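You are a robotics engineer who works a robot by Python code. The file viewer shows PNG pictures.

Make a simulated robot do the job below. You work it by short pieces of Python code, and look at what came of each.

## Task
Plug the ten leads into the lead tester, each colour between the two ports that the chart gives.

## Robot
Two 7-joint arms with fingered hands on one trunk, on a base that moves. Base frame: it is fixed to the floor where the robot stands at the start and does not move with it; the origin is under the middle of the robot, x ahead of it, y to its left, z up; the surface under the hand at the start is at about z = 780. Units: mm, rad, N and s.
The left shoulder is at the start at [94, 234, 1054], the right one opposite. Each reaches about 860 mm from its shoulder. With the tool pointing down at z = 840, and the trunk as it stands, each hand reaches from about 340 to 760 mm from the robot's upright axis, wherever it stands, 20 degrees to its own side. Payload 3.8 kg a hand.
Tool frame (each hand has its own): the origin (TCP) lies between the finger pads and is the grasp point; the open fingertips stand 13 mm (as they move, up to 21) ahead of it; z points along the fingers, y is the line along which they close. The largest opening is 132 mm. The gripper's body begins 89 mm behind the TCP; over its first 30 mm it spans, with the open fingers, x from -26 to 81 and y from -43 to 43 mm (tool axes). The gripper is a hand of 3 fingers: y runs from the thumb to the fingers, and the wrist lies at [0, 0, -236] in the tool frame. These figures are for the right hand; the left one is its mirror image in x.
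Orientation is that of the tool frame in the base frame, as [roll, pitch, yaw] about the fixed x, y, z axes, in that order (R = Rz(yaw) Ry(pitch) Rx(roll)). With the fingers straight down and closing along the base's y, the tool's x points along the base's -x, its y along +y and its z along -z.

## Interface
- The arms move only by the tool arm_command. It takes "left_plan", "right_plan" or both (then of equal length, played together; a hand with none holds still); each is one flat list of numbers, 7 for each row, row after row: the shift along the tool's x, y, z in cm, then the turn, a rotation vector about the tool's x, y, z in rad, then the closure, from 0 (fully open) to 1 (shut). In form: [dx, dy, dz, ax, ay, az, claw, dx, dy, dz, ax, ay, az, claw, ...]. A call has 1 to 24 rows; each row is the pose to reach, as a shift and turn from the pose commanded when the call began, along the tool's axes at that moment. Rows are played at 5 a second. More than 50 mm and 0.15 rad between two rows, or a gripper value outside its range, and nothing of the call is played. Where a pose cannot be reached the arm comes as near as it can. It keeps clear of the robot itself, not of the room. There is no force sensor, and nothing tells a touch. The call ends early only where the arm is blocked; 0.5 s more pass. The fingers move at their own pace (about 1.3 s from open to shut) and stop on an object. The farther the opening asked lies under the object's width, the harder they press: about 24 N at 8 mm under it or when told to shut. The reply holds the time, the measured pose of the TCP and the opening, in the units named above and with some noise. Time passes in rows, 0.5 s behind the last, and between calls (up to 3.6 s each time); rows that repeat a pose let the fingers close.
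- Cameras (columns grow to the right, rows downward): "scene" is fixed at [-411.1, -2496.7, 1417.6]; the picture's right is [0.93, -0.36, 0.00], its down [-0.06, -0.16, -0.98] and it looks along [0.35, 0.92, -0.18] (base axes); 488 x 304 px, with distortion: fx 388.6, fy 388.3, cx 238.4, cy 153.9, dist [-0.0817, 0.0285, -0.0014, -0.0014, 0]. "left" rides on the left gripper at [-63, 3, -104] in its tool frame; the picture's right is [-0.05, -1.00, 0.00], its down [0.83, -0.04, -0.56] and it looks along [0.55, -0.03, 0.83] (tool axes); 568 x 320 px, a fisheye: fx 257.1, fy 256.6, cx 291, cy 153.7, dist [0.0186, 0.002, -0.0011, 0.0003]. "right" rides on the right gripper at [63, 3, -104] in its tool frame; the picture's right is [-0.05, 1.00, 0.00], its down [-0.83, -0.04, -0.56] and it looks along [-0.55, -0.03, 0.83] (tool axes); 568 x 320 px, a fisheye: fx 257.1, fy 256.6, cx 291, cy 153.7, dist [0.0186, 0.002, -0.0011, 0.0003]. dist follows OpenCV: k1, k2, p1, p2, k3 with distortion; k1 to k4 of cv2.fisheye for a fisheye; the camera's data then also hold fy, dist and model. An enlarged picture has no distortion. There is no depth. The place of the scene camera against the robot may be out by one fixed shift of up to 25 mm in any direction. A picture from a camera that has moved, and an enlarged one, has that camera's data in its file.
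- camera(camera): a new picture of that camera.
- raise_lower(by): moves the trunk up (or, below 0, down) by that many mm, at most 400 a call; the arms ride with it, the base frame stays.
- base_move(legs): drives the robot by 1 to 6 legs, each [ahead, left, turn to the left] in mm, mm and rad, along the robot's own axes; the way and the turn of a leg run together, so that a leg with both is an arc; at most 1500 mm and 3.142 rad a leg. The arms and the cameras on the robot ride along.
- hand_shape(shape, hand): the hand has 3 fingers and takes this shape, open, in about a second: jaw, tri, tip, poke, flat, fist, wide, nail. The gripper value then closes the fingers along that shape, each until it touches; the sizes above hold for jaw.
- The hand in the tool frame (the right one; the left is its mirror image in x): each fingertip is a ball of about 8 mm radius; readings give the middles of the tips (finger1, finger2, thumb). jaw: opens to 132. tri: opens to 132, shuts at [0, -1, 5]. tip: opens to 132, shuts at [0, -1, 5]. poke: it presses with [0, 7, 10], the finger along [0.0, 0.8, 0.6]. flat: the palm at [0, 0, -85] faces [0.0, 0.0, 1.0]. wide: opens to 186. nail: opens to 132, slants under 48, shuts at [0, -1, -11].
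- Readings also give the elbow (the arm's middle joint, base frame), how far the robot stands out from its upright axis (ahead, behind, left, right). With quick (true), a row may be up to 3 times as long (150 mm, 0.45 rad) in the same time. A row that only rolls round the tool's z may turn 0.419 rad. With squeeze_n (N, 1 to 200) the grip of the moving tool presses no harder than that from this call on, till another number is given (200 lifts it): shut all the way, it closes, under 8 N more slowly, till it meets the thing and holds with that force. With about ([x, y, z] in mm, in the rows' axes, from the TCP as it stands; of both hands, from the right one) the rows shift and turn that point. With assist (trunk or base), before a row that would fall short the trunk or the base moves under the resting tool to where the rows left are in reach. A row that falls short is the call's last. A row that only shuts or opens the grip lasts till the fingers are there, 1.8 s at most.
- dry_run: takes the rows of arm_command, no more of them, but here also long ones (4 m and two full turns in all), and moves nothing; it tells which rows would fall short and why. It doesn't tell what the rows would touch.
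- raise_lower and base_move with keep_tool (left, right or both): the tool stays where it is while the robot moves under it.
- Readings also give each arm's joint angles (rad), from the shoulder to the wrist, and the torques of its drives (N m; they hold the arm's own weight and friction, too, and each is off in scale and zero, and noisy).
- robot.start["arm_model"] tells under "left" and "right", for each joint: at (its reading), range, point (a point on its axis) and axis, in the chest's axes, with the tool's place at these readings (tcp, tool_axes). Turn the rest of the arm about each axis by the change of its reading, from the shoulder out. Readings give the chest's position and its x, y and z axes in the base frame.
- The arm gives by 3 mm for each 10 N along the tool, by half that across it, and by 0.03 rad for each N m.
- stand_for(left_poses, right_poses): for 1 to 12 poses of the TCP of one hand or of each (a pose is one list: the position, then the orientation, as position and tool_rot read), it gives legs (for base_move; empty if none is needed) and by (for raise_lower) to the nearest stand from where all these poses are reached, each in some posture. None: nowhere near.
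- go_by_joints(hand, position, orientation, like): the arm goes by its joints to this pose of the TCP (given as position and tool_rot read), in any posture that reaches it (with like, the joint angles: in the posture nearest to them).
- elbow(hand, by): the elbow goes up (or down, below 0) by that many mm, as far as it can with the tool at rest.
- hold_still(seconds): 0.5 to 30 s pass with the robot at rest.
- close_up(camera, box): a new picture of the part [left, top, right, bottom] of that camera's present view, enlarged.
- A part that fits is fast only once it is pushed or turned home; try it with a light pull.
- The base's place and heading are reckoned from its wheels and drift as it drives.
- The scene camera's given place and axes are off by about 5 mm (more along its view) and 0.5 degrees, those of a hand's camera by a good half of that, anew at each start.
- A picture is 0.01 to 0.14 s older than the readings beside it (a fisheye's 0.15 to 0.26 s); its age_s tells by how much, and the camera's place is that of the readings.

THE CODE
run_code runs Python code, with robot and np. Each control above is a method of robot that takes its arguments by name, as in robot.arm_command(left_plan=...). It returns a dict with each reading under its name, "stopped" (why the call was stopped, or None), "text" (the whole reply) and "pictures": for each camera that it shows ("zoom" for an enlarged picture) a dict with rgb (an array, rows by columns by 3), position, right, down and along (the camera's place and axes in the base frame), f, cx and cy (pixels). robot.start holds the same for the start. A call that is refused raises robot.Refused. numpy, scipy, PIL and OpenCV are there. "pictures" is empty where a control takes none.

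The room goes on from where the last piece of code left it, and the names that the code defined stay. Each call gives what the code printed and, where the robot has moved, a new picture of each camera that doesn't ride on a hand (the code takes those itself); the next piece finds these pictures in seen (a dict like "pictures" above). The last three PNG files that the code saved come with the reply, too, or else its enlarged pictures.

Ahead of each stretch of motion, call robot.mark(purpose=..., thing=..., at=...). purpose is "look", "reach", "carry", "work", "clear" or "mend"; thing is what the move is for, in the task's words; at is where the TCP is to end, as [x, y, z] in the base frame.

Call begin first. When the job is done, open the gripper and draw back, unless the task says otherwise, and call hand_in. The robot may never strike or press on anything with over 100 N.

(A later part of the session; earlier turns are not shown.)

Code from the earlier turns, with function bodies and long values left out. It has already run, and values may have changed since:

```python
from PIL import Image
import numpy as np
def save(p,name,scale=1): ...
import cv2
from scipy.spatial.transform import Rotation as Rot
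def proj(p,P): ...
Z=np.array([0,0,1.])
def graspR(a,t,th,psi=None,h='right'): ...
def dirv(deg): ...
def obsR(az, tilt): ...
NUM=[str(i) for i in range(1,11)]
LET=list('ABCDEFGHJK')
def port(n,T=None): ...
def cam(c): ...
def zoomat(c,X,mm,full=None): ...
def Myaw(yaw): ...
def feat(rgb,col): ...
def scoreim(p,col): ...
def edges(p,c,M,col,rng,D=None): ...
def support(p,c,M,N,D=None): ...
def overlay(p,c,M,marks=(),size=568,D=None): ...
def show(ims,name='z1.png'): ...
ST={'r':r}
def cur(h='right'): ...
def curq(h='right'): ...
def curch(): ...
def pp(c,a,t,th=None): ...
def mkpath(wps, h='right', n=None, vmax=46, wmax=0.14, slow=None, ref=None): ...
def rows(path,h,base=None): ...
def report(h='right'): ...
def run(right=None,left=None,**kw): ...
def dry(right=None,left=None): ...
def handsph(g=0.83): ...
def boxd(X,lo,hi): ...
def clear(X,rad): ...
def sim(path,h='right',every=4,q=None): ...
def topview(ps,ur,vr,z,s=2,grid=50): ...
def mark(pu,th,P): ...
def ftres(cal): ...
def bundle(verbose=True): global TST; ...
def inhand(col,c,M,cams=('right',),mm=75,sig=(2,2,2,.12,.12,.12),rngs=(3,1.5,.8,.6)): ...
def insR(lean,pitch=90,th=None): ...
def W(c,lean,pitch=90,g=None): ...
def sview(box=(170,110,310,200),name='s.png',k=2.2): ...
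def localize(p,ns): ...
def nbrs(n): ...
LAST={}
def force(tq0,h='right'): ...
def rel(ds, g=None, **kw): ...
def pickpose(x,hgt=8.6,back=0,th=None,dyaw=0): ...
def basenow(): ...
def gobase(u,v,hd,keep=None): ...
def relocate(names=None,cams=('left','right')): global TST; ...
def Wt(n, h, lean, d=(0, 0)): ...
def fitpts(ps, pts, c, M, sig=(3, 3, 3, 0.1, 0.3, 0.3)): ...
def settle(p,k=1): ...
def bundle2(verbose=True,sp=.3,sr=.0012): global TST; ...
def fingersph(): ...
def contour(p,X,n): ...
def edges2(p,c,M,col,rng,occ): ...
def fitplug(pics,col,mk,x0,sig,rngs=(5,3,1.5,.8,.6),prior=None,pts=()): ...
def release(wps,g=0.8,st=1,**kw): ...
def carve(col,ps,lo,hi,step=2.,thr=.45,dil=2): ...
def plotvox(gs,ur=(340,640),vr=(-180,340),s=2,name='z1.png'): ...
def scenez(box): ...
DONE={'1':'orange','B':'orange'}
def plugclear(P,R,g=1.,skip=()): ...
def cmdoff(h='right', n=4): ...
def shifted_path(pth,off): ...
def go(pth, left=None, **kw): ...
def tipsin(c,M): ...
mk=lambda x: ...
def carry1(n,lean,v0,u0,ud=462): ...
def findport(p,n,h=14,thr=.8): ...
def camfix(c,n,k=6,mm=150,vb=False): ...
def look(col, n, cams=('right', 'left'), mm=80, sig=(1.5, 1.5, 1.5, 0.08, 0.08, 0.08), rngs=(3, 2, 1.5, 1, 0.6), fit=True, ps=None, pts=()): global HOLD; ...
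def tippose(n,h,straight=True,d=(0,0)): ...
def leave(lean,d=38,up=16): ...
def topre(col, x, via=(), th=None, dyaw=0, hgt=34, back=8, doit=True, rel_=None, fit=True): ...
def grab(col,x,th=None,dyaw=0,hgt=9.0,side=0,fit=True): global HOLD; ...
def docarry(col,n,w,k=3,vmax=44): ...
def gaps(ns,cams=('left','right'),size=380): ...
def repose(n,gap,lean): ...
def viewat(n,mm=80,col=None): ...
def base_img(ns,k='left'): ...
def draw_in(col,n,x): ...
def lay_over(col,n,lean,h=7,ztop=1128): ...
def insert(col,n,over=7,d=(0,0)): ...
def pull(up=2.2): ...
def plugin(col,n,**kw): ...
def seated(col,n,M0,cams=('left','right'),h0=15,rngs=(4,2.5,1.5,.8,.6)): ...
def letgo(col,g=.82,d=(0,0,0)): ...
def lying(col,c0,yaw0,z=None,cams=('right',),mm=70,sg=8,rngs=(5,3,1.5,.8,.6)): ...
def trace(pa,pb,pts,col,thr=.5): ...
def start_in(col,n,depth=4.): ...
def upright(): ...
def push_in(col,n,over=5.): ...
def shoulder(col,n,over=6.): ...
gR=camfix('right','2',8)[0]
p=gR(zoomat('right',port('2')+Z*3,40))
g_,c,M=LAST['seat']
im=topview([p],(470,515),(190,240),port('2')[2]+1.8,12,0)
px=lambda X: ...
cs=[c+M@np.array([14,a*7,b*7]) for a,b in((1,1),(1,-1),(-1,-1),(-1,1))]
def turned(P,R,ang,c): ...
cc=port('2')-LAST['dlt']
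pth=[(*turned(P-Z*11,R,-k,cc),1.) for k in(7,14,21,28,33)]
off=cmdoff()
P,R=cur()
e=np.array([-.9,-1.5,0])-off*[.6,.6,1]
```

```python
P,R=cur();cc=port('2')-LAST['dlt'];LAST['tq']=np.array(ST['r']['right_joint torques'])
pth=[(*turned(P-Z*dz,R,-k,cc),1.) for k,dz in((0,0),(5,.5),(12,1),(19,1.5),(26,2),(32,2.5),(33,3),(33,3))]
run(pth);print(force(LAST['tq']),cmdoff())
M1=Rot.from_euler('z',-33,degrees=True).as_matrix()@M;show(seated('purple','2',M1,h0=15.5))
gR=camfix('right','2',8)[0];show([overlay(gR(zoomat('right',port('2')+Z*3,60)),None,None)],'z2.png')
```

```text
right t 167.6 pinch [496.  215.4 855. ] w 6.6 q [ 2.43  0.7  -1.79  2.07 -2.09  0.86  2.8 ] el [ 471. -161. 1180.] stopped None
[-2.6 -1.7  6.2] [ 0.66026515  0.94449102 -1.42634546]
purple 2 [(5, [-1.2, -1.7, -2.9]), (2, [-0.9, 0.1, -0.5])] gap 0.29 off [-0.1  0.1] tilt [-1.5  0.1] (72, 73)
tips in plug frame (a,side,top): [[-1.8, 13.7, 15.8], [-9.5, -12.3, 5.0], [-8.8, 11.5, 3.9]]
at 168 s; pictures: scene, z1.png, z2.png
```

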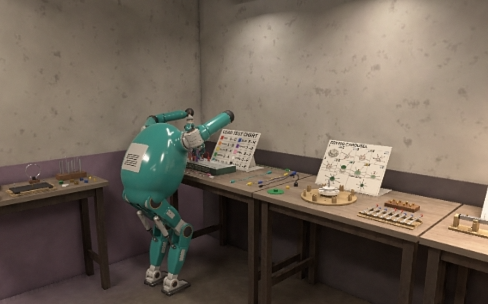

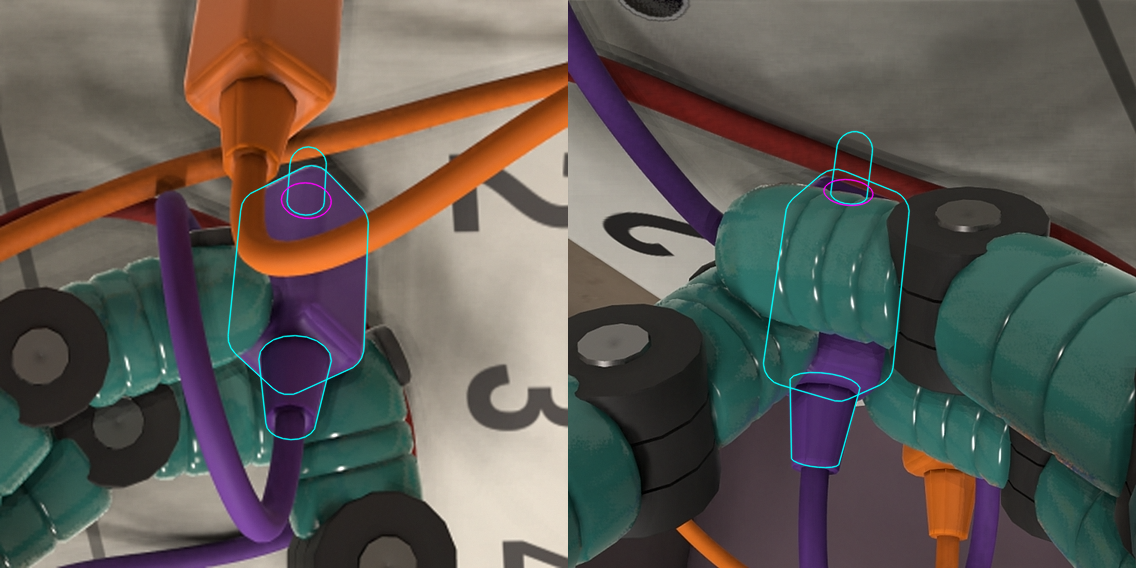

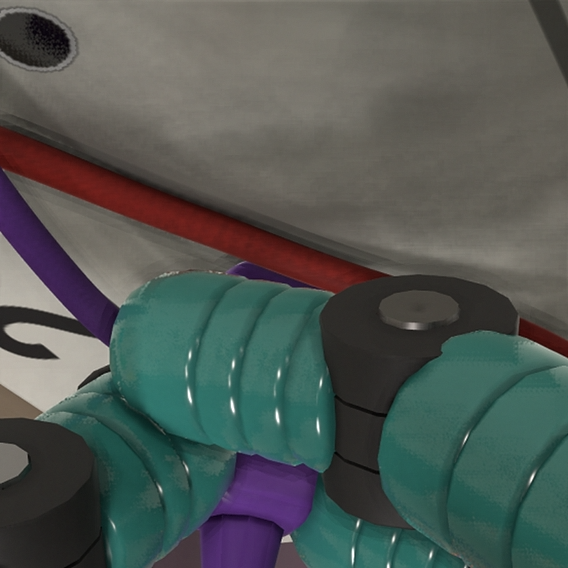

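```python
mark('work','purple lead',cur()[0]-Z*.3);rel([-Z*2.5,-Z*4.5,-Z*4.5]);print(force(LAST['tq']))
DONE['2']='purple';letgo('purple');P,R=cur();t=dirv(217)
e=W([455,-30,945],245,80)
go(settle(mkpath([(P+t*16+Z*20,R),(P+t*38+Z*75,R),W([450,100,975],235,88),e],vmax=38),2))
show(gaps(['2','D','5','C'],size=340));save(zoomat('left',[460,170,850],330),'l.png',1.5);save(zoomat('right',[460,170,850],300),'r.png',1.5)
```

```text
right t 168.4 pinch [496.5 216.1 854.5] w 6.6 q [ 2.42  0.69 -1.79  2.07 -2.1   0.87  2.81] el [ 473. -162. 1176.] stopped None
[-2.7 -2.6 10. ]
right t 169.7 pinch [496.8 215.2 854. ] w 27.0 q [ 2.42  0.69 -1.79  2.07 -2.08  0.87  2.8 ] el [ 473. -162. 1176.] stopped None
right t 172.3 pinch [454.  -31.9 945.5] w 25.3 q [ 2.5   1.58 -1.62  2.44 -1.29  1.08  1.6 ] el [ 357. -415. 1187.] stopped None
purple 2 gap -0.20 [-0. -0.] tilt [-0.7  0.4] (140, 159)
purple D gap -0.21 [-0. -0.] tilt [-0.6 -0. ] (80, 86)
red 5 gap -0.10 [-0.3  0. ] tilt [0.3 0.2] (169, 181)
red C gap -0.59 [-0.8  0.4] tilt [0.7 0.2] (56, 83)
at 172 s; pictures: scene, z1.png, l.png, r.png
```

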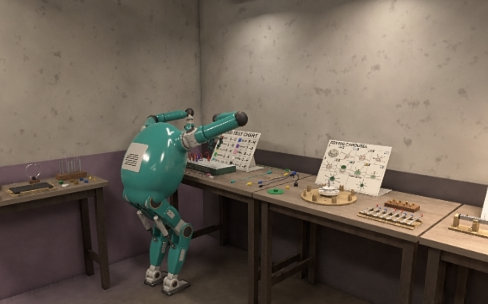

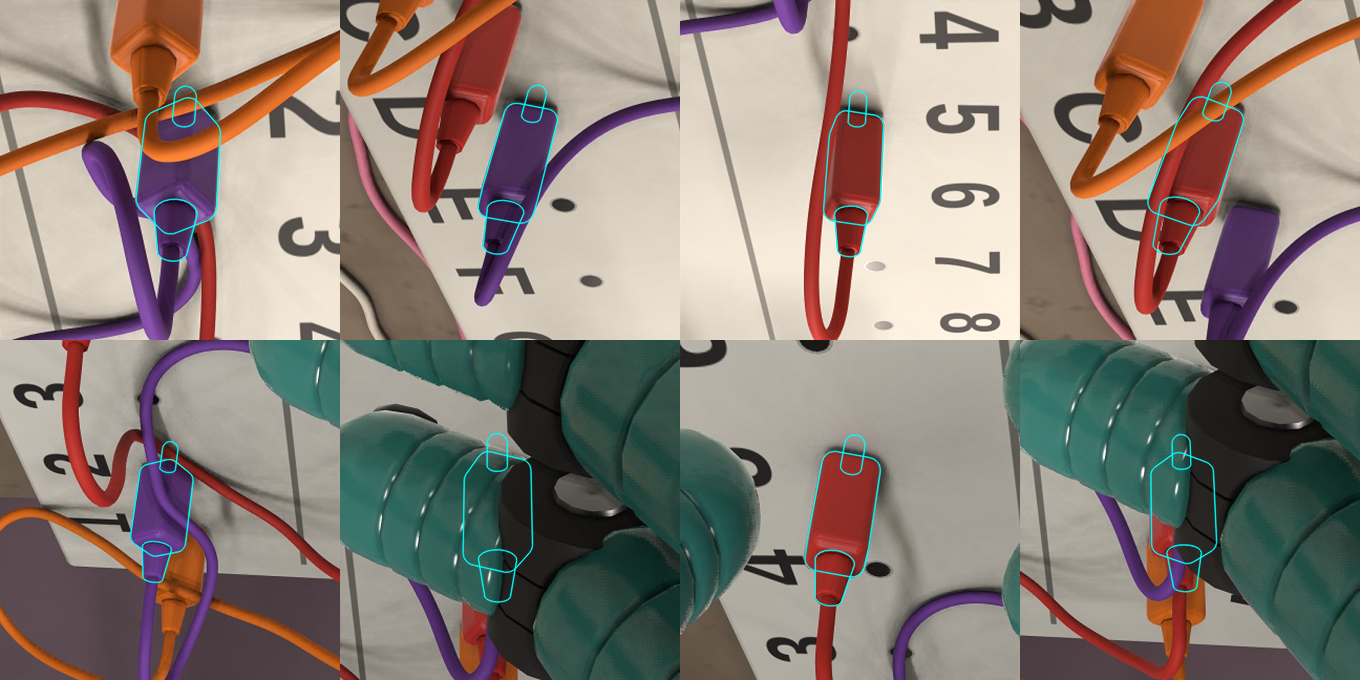

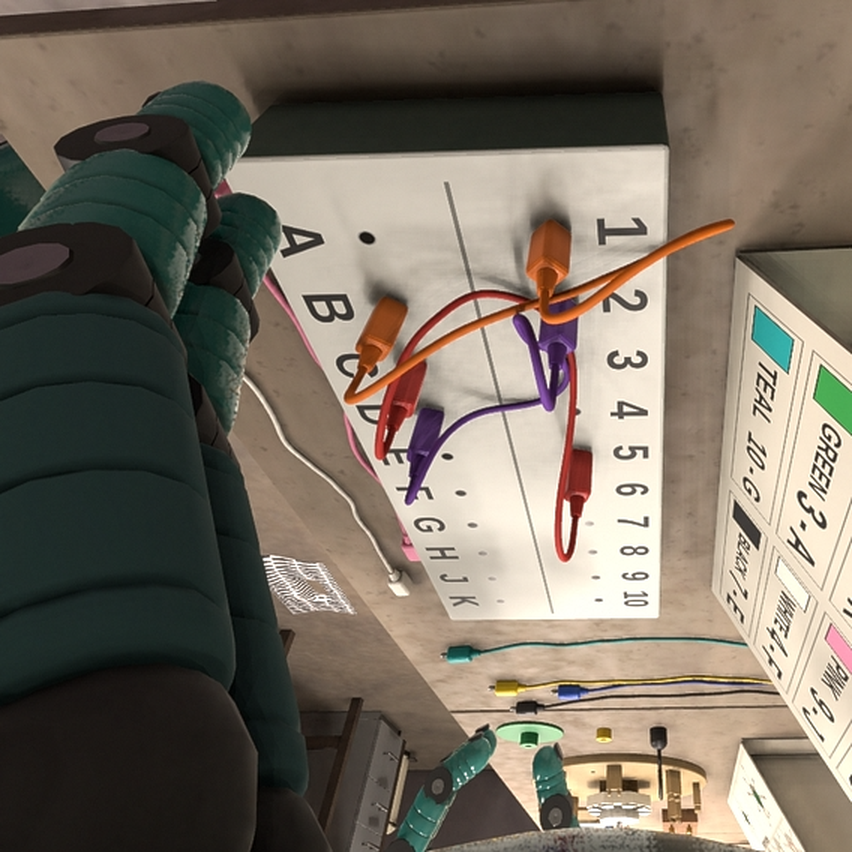

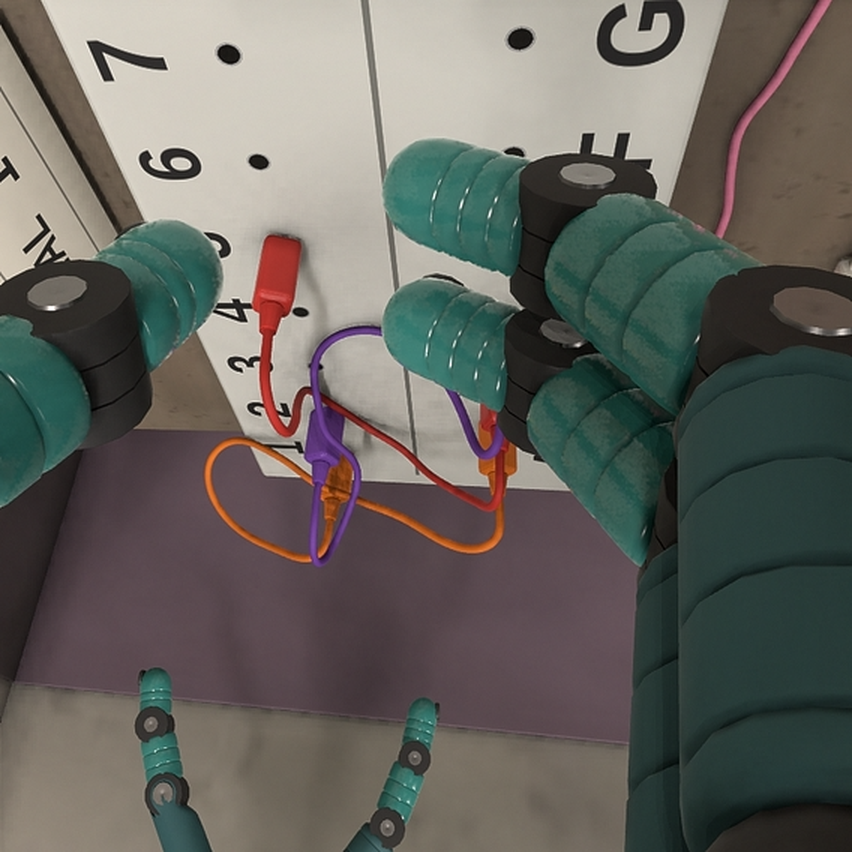

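```python
gL=camfix('left','6',12)[0];gR=camfix('right','6',8)[0]
pa=gL(zoomat('left',[480,165,845],150));pb=gR(zoomat('right',[480,165,845],150));pc=scenez((192,150,212,170))
def addports(im,ur,vr,s):
    for n in NUM+LET: X=port(n);cv2.circle(im,(int((vr[1]-X[1])*s),int((ur[1]-X[0])*s)),int(3.4*s),(0,255,255),1)
    return im
ur,vr=(400,550),(70,240)
show([addports(topview([p],ur,vr,832.8,4,0),ur,vr,4) for p in(pa,pb)]);save(pc,'z2.png',2)
for col in('purple','red'):
    g=carve(col,[pa,pb],[440,90,831],[540,215,900],1.,.45,0);uv=np.round(proj(pc,g)).astype(int);ok=(uv>=0).all(1)&(uv[:,0]<488)&(uv[:,1]<308);g,uv=g[ok],uv[ok]
    m=cv2.dilate((scoreim(pc,col)<.6).astype(np.uint8),np.ones((9,9),np.uint8));g=g[m[uv[:,1],uv[:,0]]>0]-port('3')
    for v in range(-60,40,10):
        s=g[np.abs(g[:,1]-v)<1]
        if len(s): print(col,v,'u',np.percentile(s[:,0],[5,50,95]).round(),'h',np.percentile(s[:,2],[5,50,95]).round())
```

```text
purple -30 u [-26. -16. -11.] h [0. 2. 5.]
purple -20 u [-10.  -7.  -5.] h [0. 1. 4.]
purple -10 u [-4. -2. -1.] h [0. 4. 7.]
purple 0 u [-2. -1.  1.] h [0. 6. 9.]
purple 10 u [-13.  -6.   2.] h [ 1. 16. 32.]
purple 20 u [-11.  -5.   3.] h [ 4. 17. 38.]
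purple 30 u [-9. -2.  4.] h [ 5. 16. 33.]
red -60 u [-8.  5.  9.] h [14. 22. 64.]
red -50 u [-7. -5.  2.] h [46. 53. 59.]
red -40 u [-5. -3.  4.] h [39. 48. 53.]
red -30 u [-2.  1.  8.] h [32. 43. 49.]
red -20 u [-0.  2.  9.] h [26. 37. 43.]
red -10 u [1. 3. 4.] h [18. 22. 29.]
red 0 u [2. 5. 5.] h [12. 16. 29.]
red 10 u [3. 4. 4.] h [6. 8. 8.]
at 172 s; pictures: z1.png, z2.png
```

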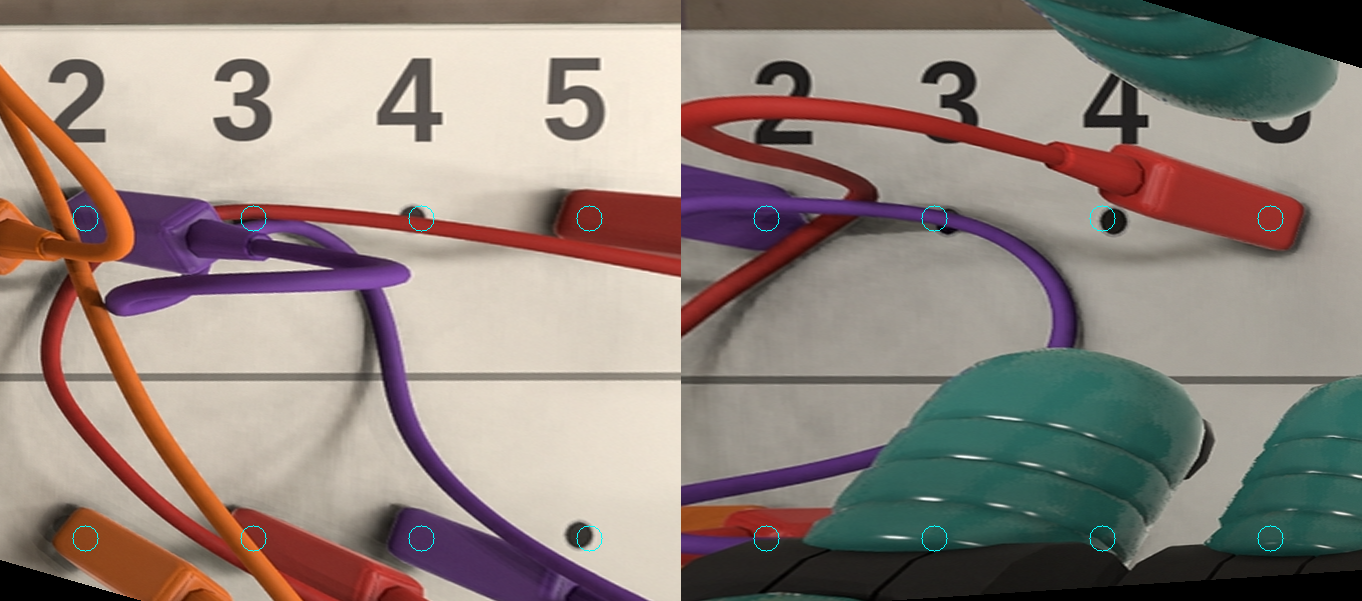

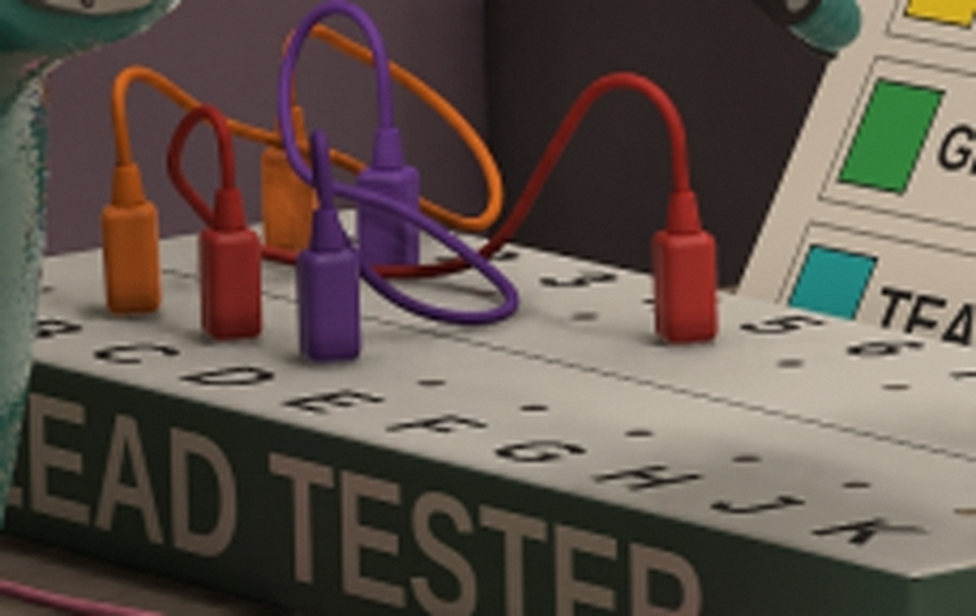

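```python
ch=curch();res=[]
for g in(.83,1.):
    S=handsph(g)
    for yaw in range(290,375,10):
        for th in(33,40,48,56):
            for psi in(0,10,20,35,50):
                R=graspR(dirv(yaw),Z,np.radians(th),np.radians(psi));X=S[:,:3]@R.T;k=(X[:,2]-S[:,3]).argmin()
                if k not in(0,12,24): continue
                wall=(X[:,0]+S[:,3]).max()-X[k,0];oth=min(X[j,2]-X[k,2] for j in(0,12,24) if j!=k)
                res.append((round(wall),round(oth,1),g,yaw,th,psi,k))
res=[r_ for r_ in res if r_[1]>3];res.sort();print(res[:25])
pl=cam('left');zg=zoomat('left',[820,-330,787],300);zs=scenez((262,160,300,182))
show([overlay(zg,None,None)]);save(zs,'z2.png',2)
```

```text
[(8, np.float64(9.0), 0.83, 310, 40, 35, np.int64(24)), (8, np.float64(9.0), 0.83, 320, 40, 35, np.int64(24)), (8, np.float64(10.0), 0.83, 310, 33, 35, np.int64(24)), (8, np.float64(10.0), 0.83, 320, 33, 35, np.int64(24)), (9, np.float64(10.0), 0.83, 300, 33, 35, np.int64(24)), (10, np.float64(18.1), 0.83, 310, 33, 50, np.int64(24)), (11, np.float64(10.0), 0.83, 330, 33, 35, np.int64(24)), (14, np.float64(7.7), 0.83, 320, 48, 35, np.int64(24)), (14, np.float64(9.0), 0.83, 330, 40, 35, np.int64(24)), (14, np.float64(18.1), 0.83, 320, 33, 50, np.int64(24)), (15, np.float64(3.7), 1.0, 310, 33, 50, np.int64(24)), (16, np.float64(3.7), 1.0, 320, 33, 50, np.int64(24)), (17, np.float64(7.7), 0.83, 330, 48, 35, np.int64(24)), (17, np.float64(9.0), 0.83, 300, 40, 35, np.int64(24)), (17, np.float64(10.0), 0.83, 340, 33, 35, np.int64(24)), (17, np.float64(16.4), 0.83, 320, 40, 50, np.int64(24)), (18, np.float64(3.2), 1.0, 320, 40, 50, np.int64(24)), (18, np.float64(3.7), 1.0, 330, 33, 50, np.int64(24)), (18, np.float64(16.4), 0.83, 310, 40, 50, np.int64(24)), (19, np.float64(3.2), 1.0, 330, 40, 50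, np.int64(24)), (19, np.float64(3.7), 1.0, 340, 33, 50, np.int64(24)), (19, np.float64(5.2), 1.0, 370, 33, 20, np.int64(12)), (19, np.float64(18.1), 0.83, 330, 33, 50, np.int64(24)), (20, np.float64(3.2), 1.0, 310, 40, 50, np.int64(24)), (20, np.float64(3.7), 1.0, 350, 33, 50, np.int64(24))]
at 172 s; pictures: z1.png, z2.png
```

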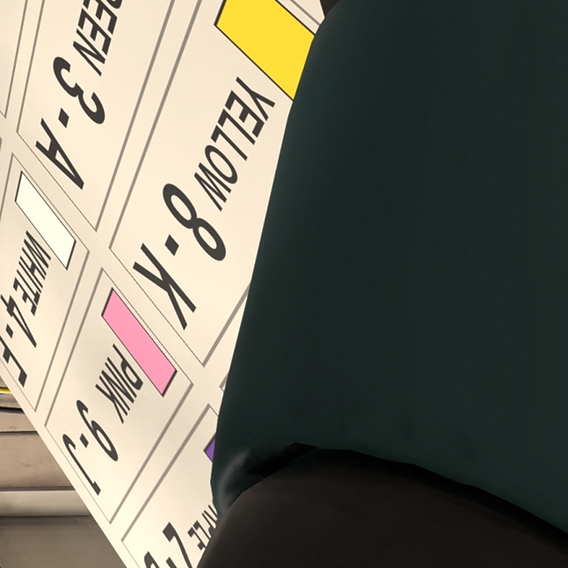

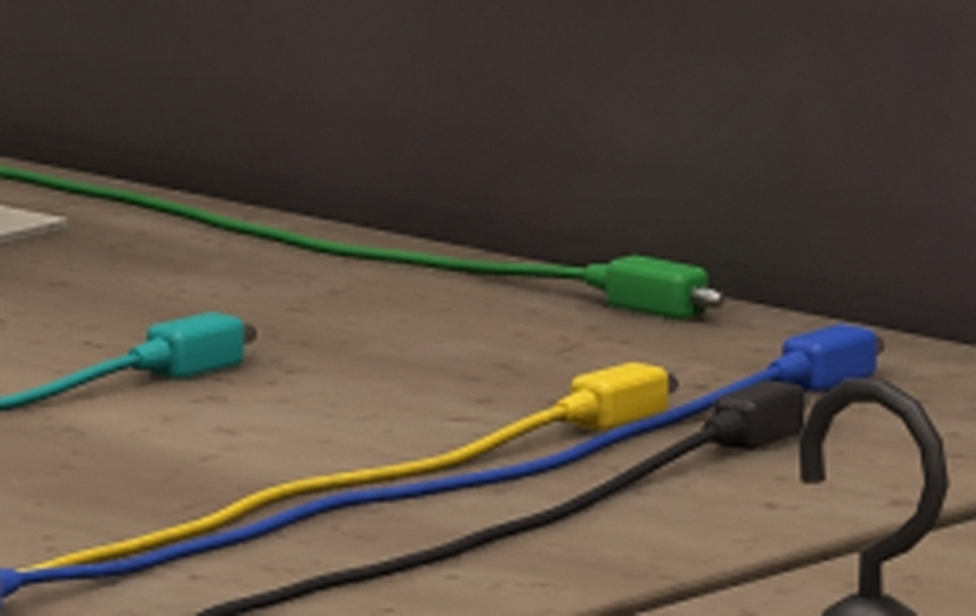

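```python
RD=graspR(dirv(325),Z,np.radians(37),np.radians(35));THB=np.array([0,-19.5,4.])
def thumbat(X,R=RD): return np.array(X,float)-R@THB,R
xg=np.array([824,-403,787.3,273.])
w=[W([560,-270,960],270,45),W([700,-370,900],305,10),(*thumbat([808,-388,828]),.83)]
pr_=settle(mkpath(w,slow=6),2);pl_=settle(mkpath([(np.array([585,340,955.]),obsR(42,0.08))],'left',n=len(pr_)-2),2)
sim(pr_);sim(pl_,'left',every=8);dry(pr_,pl_);dry(pr_+[(*thumbat([834,-395,800]),.83)])
```

```text
3 [ 2.38  1.7  -1.54  2.08 -1.16  1.59  0.88] e0 m0.41 [ 332. -441. 1168.]
7 [ 2.51  1.59 -1.87  1.81 -1.52  1.74  0.3 ] e0 m0.26 [ 356. -417. 1183.]
11 [ 2.31  1.53 -1.9   1.81 -2.05  1.55  0.05] e0 m0.46 [ 378. -410. 1157.]
15 [ 2.06  1.48 -1.89  1.57 -2.36  1.08 -0.35] e0 m0.50 [ 394. -409. 1118.]
19 [ 2.    1.46 -1.87  1.49 -2.38  0.97 -0.45] e0 m0.48 [ 400. -406. 1107.]
20 rows; clearance {'table': (40, 19), 'tester': (101, 0), 'chart': (47, 16), 'wall': (47, 19), 'hook': (280, 14)}
7 [ 2.31  1.28 -1.58  1.56 -1.16  1.58  0.19] e0 m0.43 [ 299.  511. 1168.]
15 [ 2.38  1.16 -1.7   1.37 -1.1   1.58 -0.27] e0 m0.43 [ 324.  480. 1182.]
19 [ 2.4   1.14 -1.73  1.35 -1.08  1.58 -0.33] e0 m0.43 [ 326.  475. 1185.]
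20 rows; clearance {'table': (152, 0), 'tester': (110, 0), 'chart': (78, 17), 'wall': (14, 0), 'hook': (942, 19)}
every row is in reach
left fingertips at the last pose, as now bent (base frame): [[363.0, 569.0, 949.0], [353.0, 548.0, 951.0], [491.0, 491.0, 951.0]]
right fingertips at the last pose, as now bent (base frame): [[908.0, -101.0, 853.0], [893.0, -112.0, 837.0], [894.0, -70.0, 827.0]]
every row is in reach
right fingertips at the last pose, as now bent (base frame): [[934.0, -98.0, 825.0], [919.0, -109.0, 809.0], [920.0, -67.0, 799.0]]
at 172 s; pictures: scene
```

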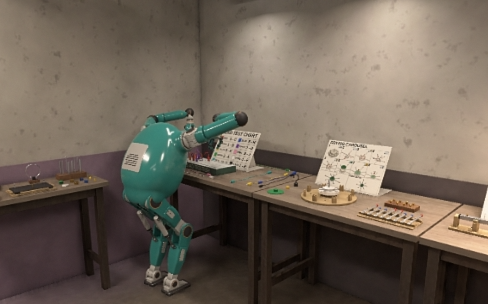

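```python
mark('reach','green lead',thumbat([834,-395,800])[0]);go(pr_,pl_)
xg,ims=lying('green',xg,xg[3],z=787.3,mm=100,sg=12,rngs=(8,5,3,1.5,.8))
p=zoomat('right',[815,-390,787],220);Image.fromarray(topview([cam('right'),p],(730,890),(-520,-270),780.3,4,10)).save('z2.png');show(ims)
P,R=cur();print(P+R@np.array(ST['r']['right_fingertips'][2]))
```

```text
right t 176.3 pinch [ 801.2 -405.7  830.7] w 22.7 q [ 2.08  1.44 -2.    1.48 -2.36  0.93 -0.41] el [ 406. -397. 1118.] stopped None
left t 176.3 pinch [588.2 342.4 948.6] w 131.9 q [ 2.04  1.1  -1.12  1.36 -1.39  1.84 -0.22] el [ 341.  489. 1112.] stopped None
green [ 830.1 -397.1  787.2  271.8] (66, 67)
[ 808.99452222 -387.01588164  825.368075  ]
at 176 s; pictures: scene, z2.png, z1.png
```

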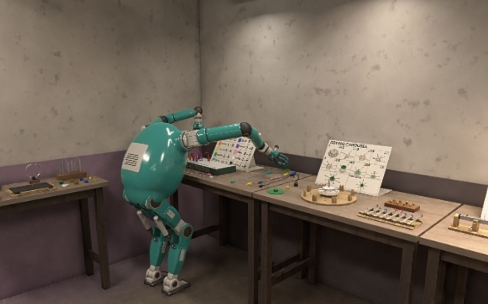

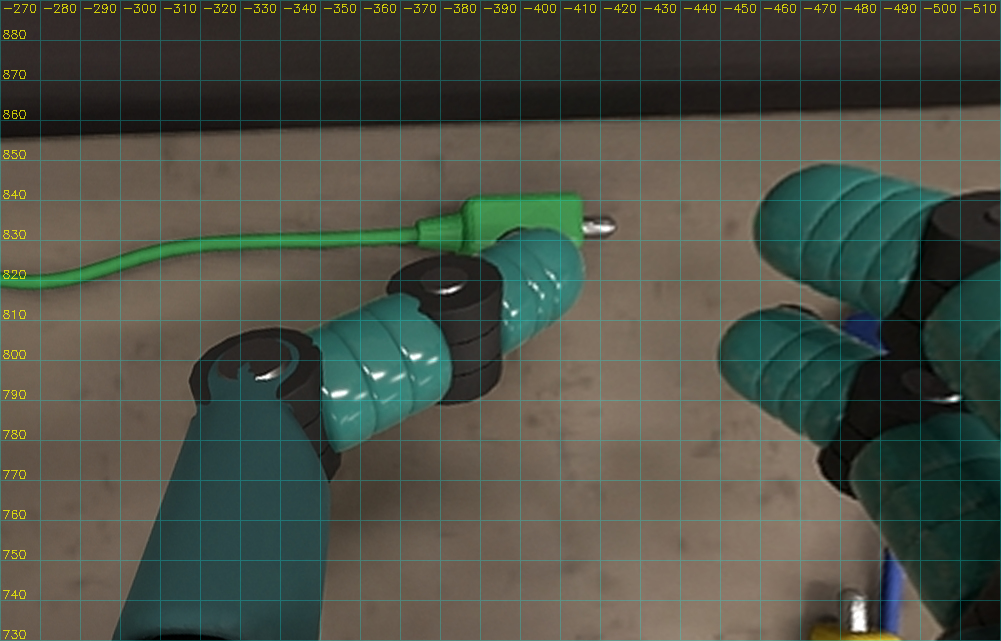

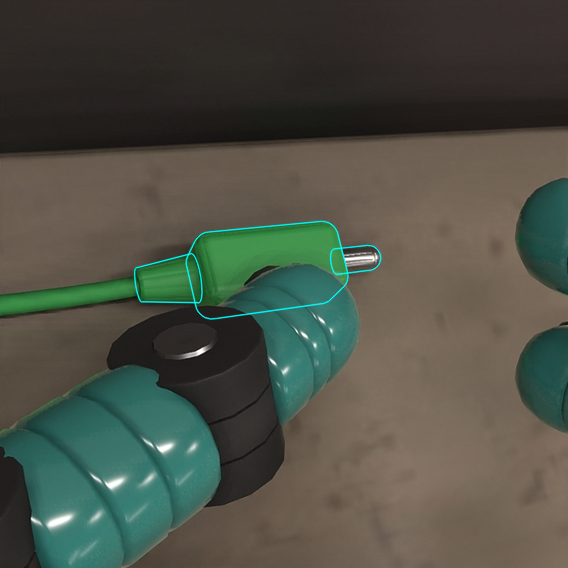

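```python
THB=np.array([0,-19.8,4.])
pth=mkpath([(*thumbat([838,-389,812]),.83),(*thumbat([846,-389,800]),.83),(*thumbat([846,-389,793.5]),.83),(*thumbat([835,-389,792.5]),.83),(*thumbat([792,-391,792.5]),.83)],vmax=11)
pth=settle(pth,2);sim(pth,every=0);mark('work','green lead',thumbat([792,-391,792.5])[0]);go(pth)
Image.fromarray(topview([cam('right'),zoomat('right',[790,-390,787],160)],(720,870),(-500,-280),787,4,10)).save('z2.png');sview((255,150,305,185))
```

```text
13 rows; clearance {'table': (4, 6), 'tester': (146, 10), 'chart': (34, 4), 'wall': (9, 4), 'hook': (275, 12)}
right t 179.0 pinch [ 784.4 -406.3  796.7] w 22.8 q [ 2.04  1.45 -2.03  1.54 -2.45  0.92 -0.29] el [ 400. -404. 1107.] stopped None
at 179 s; pictures: scene, z2.png, s.png
```

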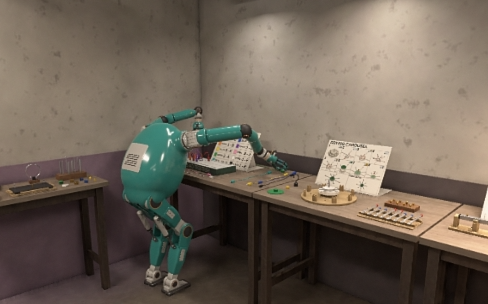

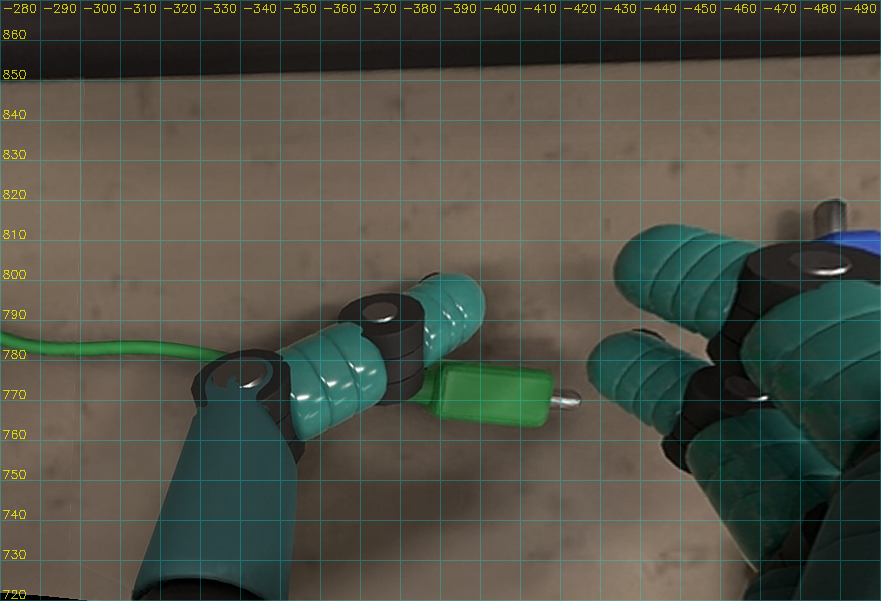

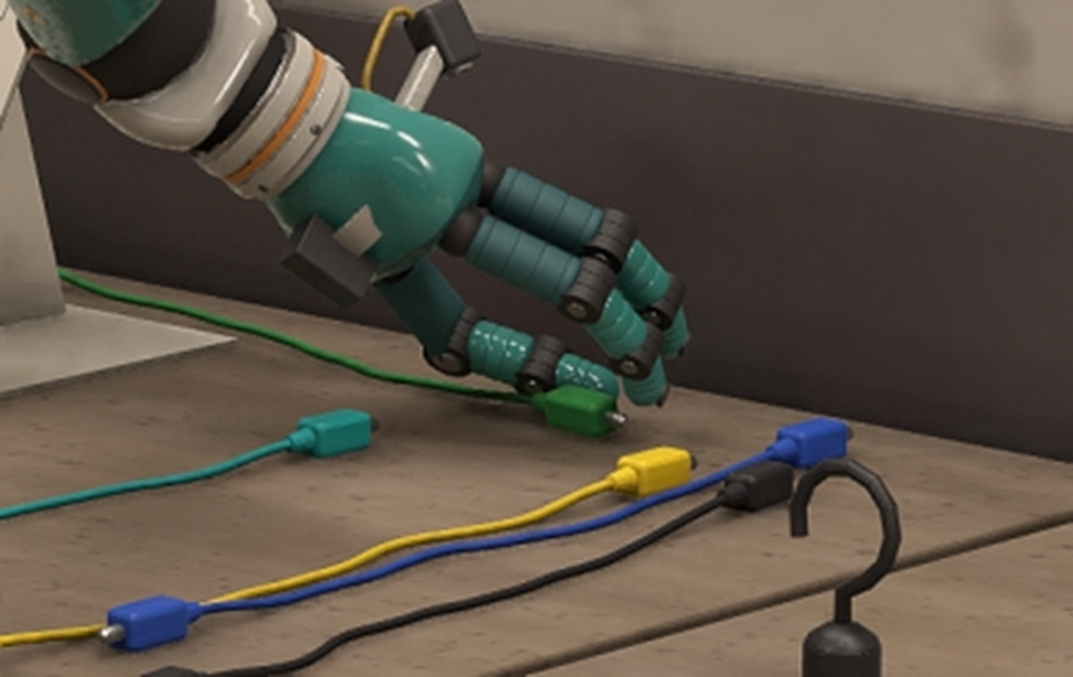

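```python
pth=mkpath([(*thumbat([797,-380,793]),.83),(*thumbat([795,-372,790]),.83),(*thumbat([778,-373,789.5]),.83),(*thumbat([752,-384,789.5]),.83)],vmax=10)
pth=settle(pth,1);sim(pth,every=0);mark('work','green lead',thumbat([752,-384,789.5])[0]);go(pth)
Image.fromarray(topview([cam('right'),zoomat('right',[770,-390,787],160)],(700,850),(-500,-280),787,4,10)).save('z2.png');sview((255,150,305,185))
```

```text
9 rows; clearance {'table': (1, 3), 'tester': (124, 5), 'chart': (34, 2), 'wall': (58, 1), 'hook': (263, 8)}
right t 181.3 pinch [ 744.4 -399.   795.8] w 22.8 q [ 2.05  1.52 -2.04  1.73 -2.53  1.01 -0.2 ] el [ 382. -420. 1115.] stopped None
at 182 s; pictures: scene, z2.png, s.png
```

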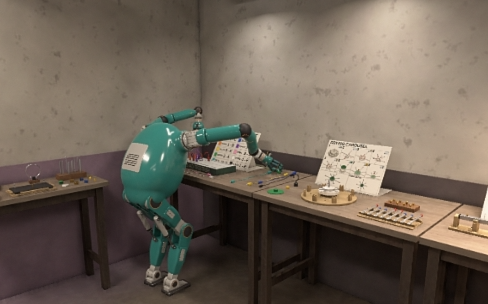

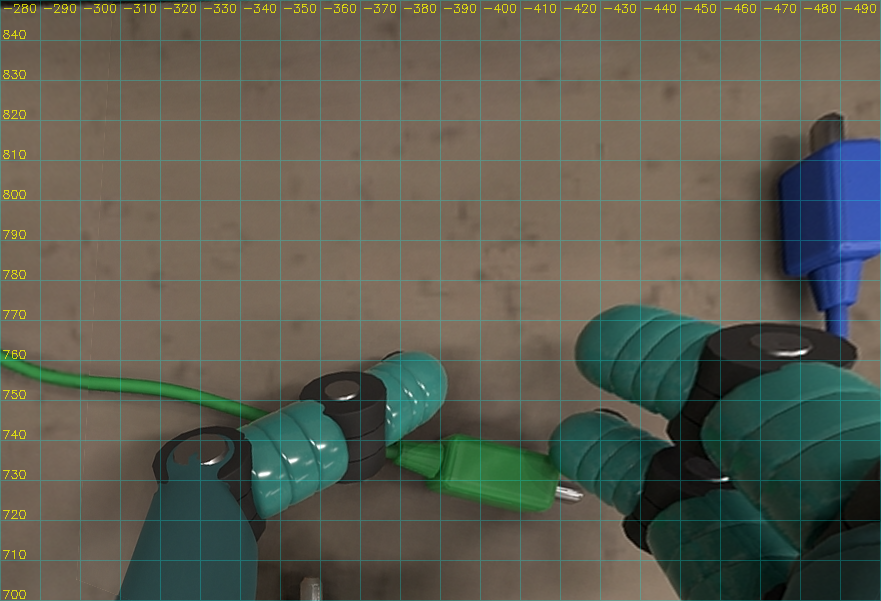

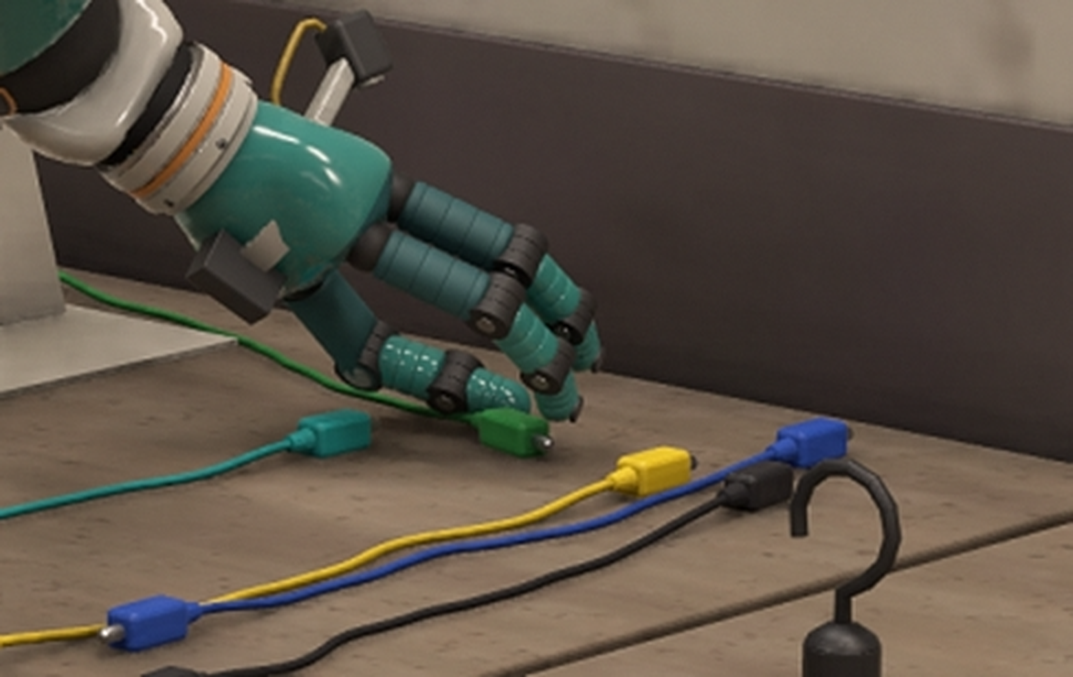

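```python
xg,ims=lying('green',[731,-402],258,z=787.3,mm=80);show(ims)
C3=np.array([0,-.3,4.5])
def steep(c,yaw,th=76,psi=0,pitch=0):
    d=dirv(yaw);b=np.radians(pitch);R=graspR(d*np.cos(b)-Z*np.sin(b),d*np.sin(b)+Z*np.cos(b),np.radians(th),np.radians(psi));return np.array(c,float)-R@C3,R
P,R=cur();cg=np.r_[xg[:2],791.]
w=[(P+Z*30,R,.83),(*steep(cg+Z*34,xg[3]),.8)];p1=settle(mkpath(w,slow=6),2);q=sim(p1);dry(p1+[(*steep(cg,xg[3]),.8)])
wo=[steep(cg+Z*40,xg[3]),steep([715,-470,930],268,60),steep([690,-510,1010],275,50),steep([590,-400,1035],250,55),steep([510,-305,990],215,65),steep([445,-290,870],195,72),steep([425,-290,810],192,74),steep([422,-290,791.5],192,76)]
p2=mkpath(wo,vmax=36);sim(p2,q=q)
```

```text
green [ 731.4 -402.3  787.3  256.3] (94, 94)
3 [ 2.03  1.5  -1.86  1.65 -2.29  1.2  -0.16] e0 m0.57 [ 391. -413. 1114.]
7 [ 1.99  1.39 -1.72  1.39 -1.99  1.37  0.04] e0 m0.64 [ 416. -388. 1105.]
11 [ 1.97  1.29 -1.65  1.06 -1.71  1.47  0.22] e0 m0.54 [ 436. -365. 1096.]
15 [ 1.96  1.22 -1.63  0.77 -1.48  1.53  0.36] e0 m0.48 [ 447. -348. 1087.]
17 [ 1.97  1.22 -1.65  0.77 -1.46  1.52  0.36] e0 m0.49 [ 447. -348. 1089.]
18 rows; clearance {'table': (24, 0), 'tester': (138, 0), 'chart': (20, 8), 'wall': (67, 13), 'hook': (252, 17)}
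every row is in reach
right fingertips at the last pose, as now bent (base frame): [[810.0, -132.0, 792.0], [806.0, -109.0, 786.0], [848.0, -115.0, 790.0]]
3 [ 1.95  1.44 -1.8   1.53 -2.18  1.19 -0.1 ] e0 m0.68 [ 404. -403. 1100.]
7 [ 1.93  1.33 -1.67  1.23 -1.86  1.34  0.05] e0 m0.67 [ 426. -379. 1089.]
11 [ 1.92  1.23 -1.6   0.88 -1.6   1.46  0.23] e0 m0.55 [ 444. -354. 1081.]
15 [ 2.1   1.29 -1.73  0.86 -1.6   1.6   0.26] e0 m0.41 [ 434. -359. 1121.]
19 [ 2.41  1.49 -1.91  1.14 -1.88  1.68  0.1 ] e0 m0.32 [ 383. -398. 1174.]
23 [ 2.79  1.45 -2.26  1.41 -1.52  1.95  0.66] e0 m0.06 [ 362. -386. 1225.]
27 [ 2.84  1.49 -2.25  1.6  -1.14  1.98  1.42] e0 m0.03 [ 352. -394. 1226.]
31 [ 2.53  1.79 -1.98  2.01 -1.15  1.75  2.05] e0 m0.25 [ 308. -458. 1160.]
35 [ 2.12  1.89 -1.88  2.24 -1.37  1.38  2.22] e0 m0.28 [ 284. -476. 1134.]
36 rows; clearance {'table': (0, 35), 'tester': (68, 35), 'chart': (22, 5), 'wall': (63, 11), 'hook': (203, 18)}
at 182 s; pictures: scene, z1.png
```

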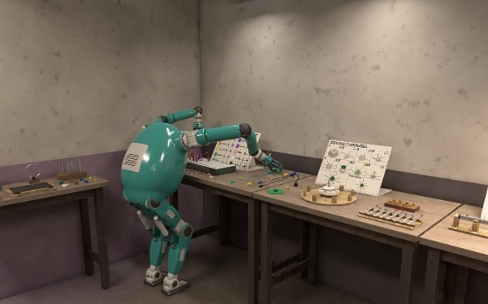

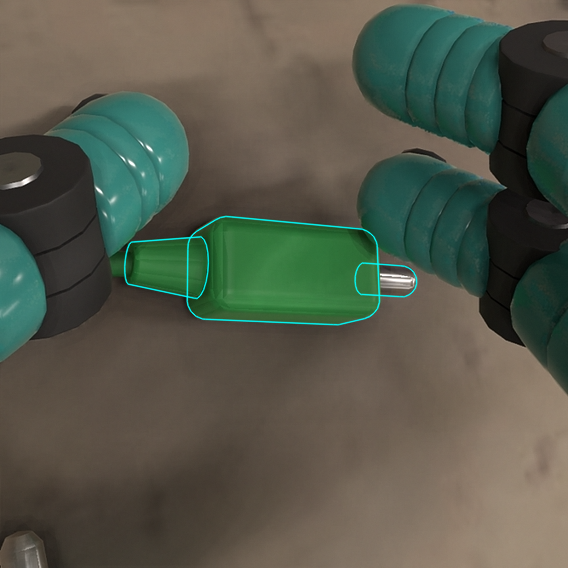

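```python
mark('reach','green lead',steep(cg,xg[3])[0]);go(p1)
xg,ims=lying('green',xg,xg[3],z=787.3,mm=80)
cg=np.r_[xg[:2],791.2];P1,R1=steep(cg,xg[3]);go(mkpath([(P1+Z*9,R1,.82),(P1+Z*1.2,R1,.82)],vmax=14,slow=2.5))
P,R=cur();e=P1+R1@C3-P-R@C3;print('err',np.round(e,1));e[2]=np.clip(e[2],-2,1)
run([(P+e*.7,R,.87),(P+e,R,.9),(P+e,R,1.),(P+e,R,1.),(P+e,R,1.)],squeeze_n=12);print(ST['r']['right_fingertips']);tipsin(xg[:3],Myaw(xg[3]))
show(ims+[overlay(zoomat('right',xg[:3],80),None,None)])
```

```text
right t 186.2 pinch [ 734.2 -394.4  823.8] w 24.2 q [ 2.    1.21 -1.7   0.76 -1.43  1.52  0.35] el [ 451. -344. 1089.] stopped None
green [ 733.  -402.6  787.2  255.8] (105, 105)
right t 187.7 pinch [ 735.1 -396.7  792.1] w 22.9 q [ 1.93  1.19 -1.69  0.73 -1.42  1.46  0.36] el [ 454. -344. 1073.] stopped None
err [-0.5 -0.2 -2.2]
right t 189.1 pinch [ 734.  -398.7  790.3] w 16.1 q [ 1.93  1.19 -1.69  0.74 -1.42  1.46  0.36] el [ 451. -344. 1072.] stopped None
[[12.3, 13.7, 4.3], [-12.0, 14.3, 3.9], [-0.1, -12.8, 1.4]]
tips in plug frame (a,side,top): [[13.7, -14.1, 7.6], [-10.0, -14.7, 2.3], [1.1, 12.4, 7.4]]
at 189 s; pictures: scene, z1.png
```

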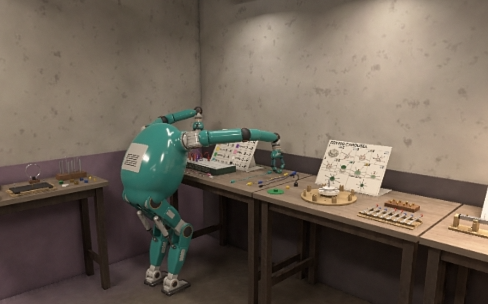

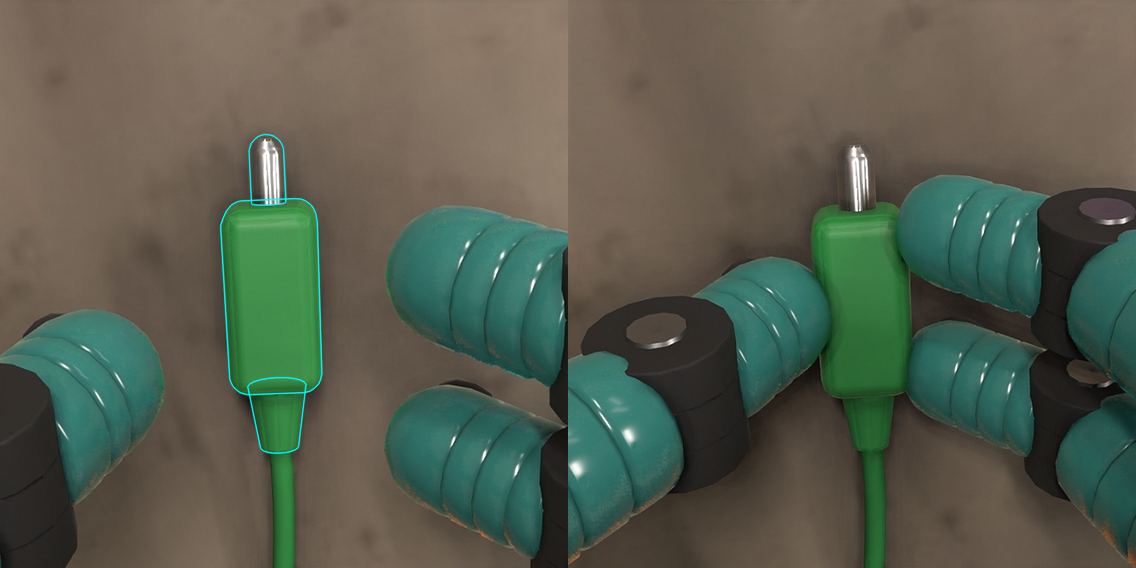

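```python
mark('carry','green lead',steep([422,-290,791.5],192)[0]);P,R=cur()
run([(P+Z*k,R,1.) for k in(2,5,10,18,26,30,30)]);print(ST['r']['right_fingertips'])
P,R=cur();c,M,ps=inhand('green',np.r_[xg[:2],817.],Myaw(xg[3]),sig=(2,2,3,.2,.1,.1));tipsin(c,M);show([overlay(ps[0],c,M)]);sview((255,150,305,185),k=1.6)
```

```text
right t 190.7 pinch [ 734.4 -396.6  819.9] w 14.9 q [ 1.98  1.21 -1.68  0.74 -1.44  1.51  0.36] el [ 451. -345. 1088.] stopped None
[[12.3, 13.7, 4.3], [-11.7, 14.4, 4.4], [-0.4, -13.1, 3.0]]
green shift(a,side,top) [-0.5 -0.5 -1.7] rot deg [ 4.  -2.6  0.4] (68, 74)
tips in plug frame (a,side,top): [[12.5, -13.2, 9.5], [-11.1, -14.1, 4.8], [-0.1, 13.6, 6.4]]
at 191 s; pictures: scene, z1.png, s.png
```

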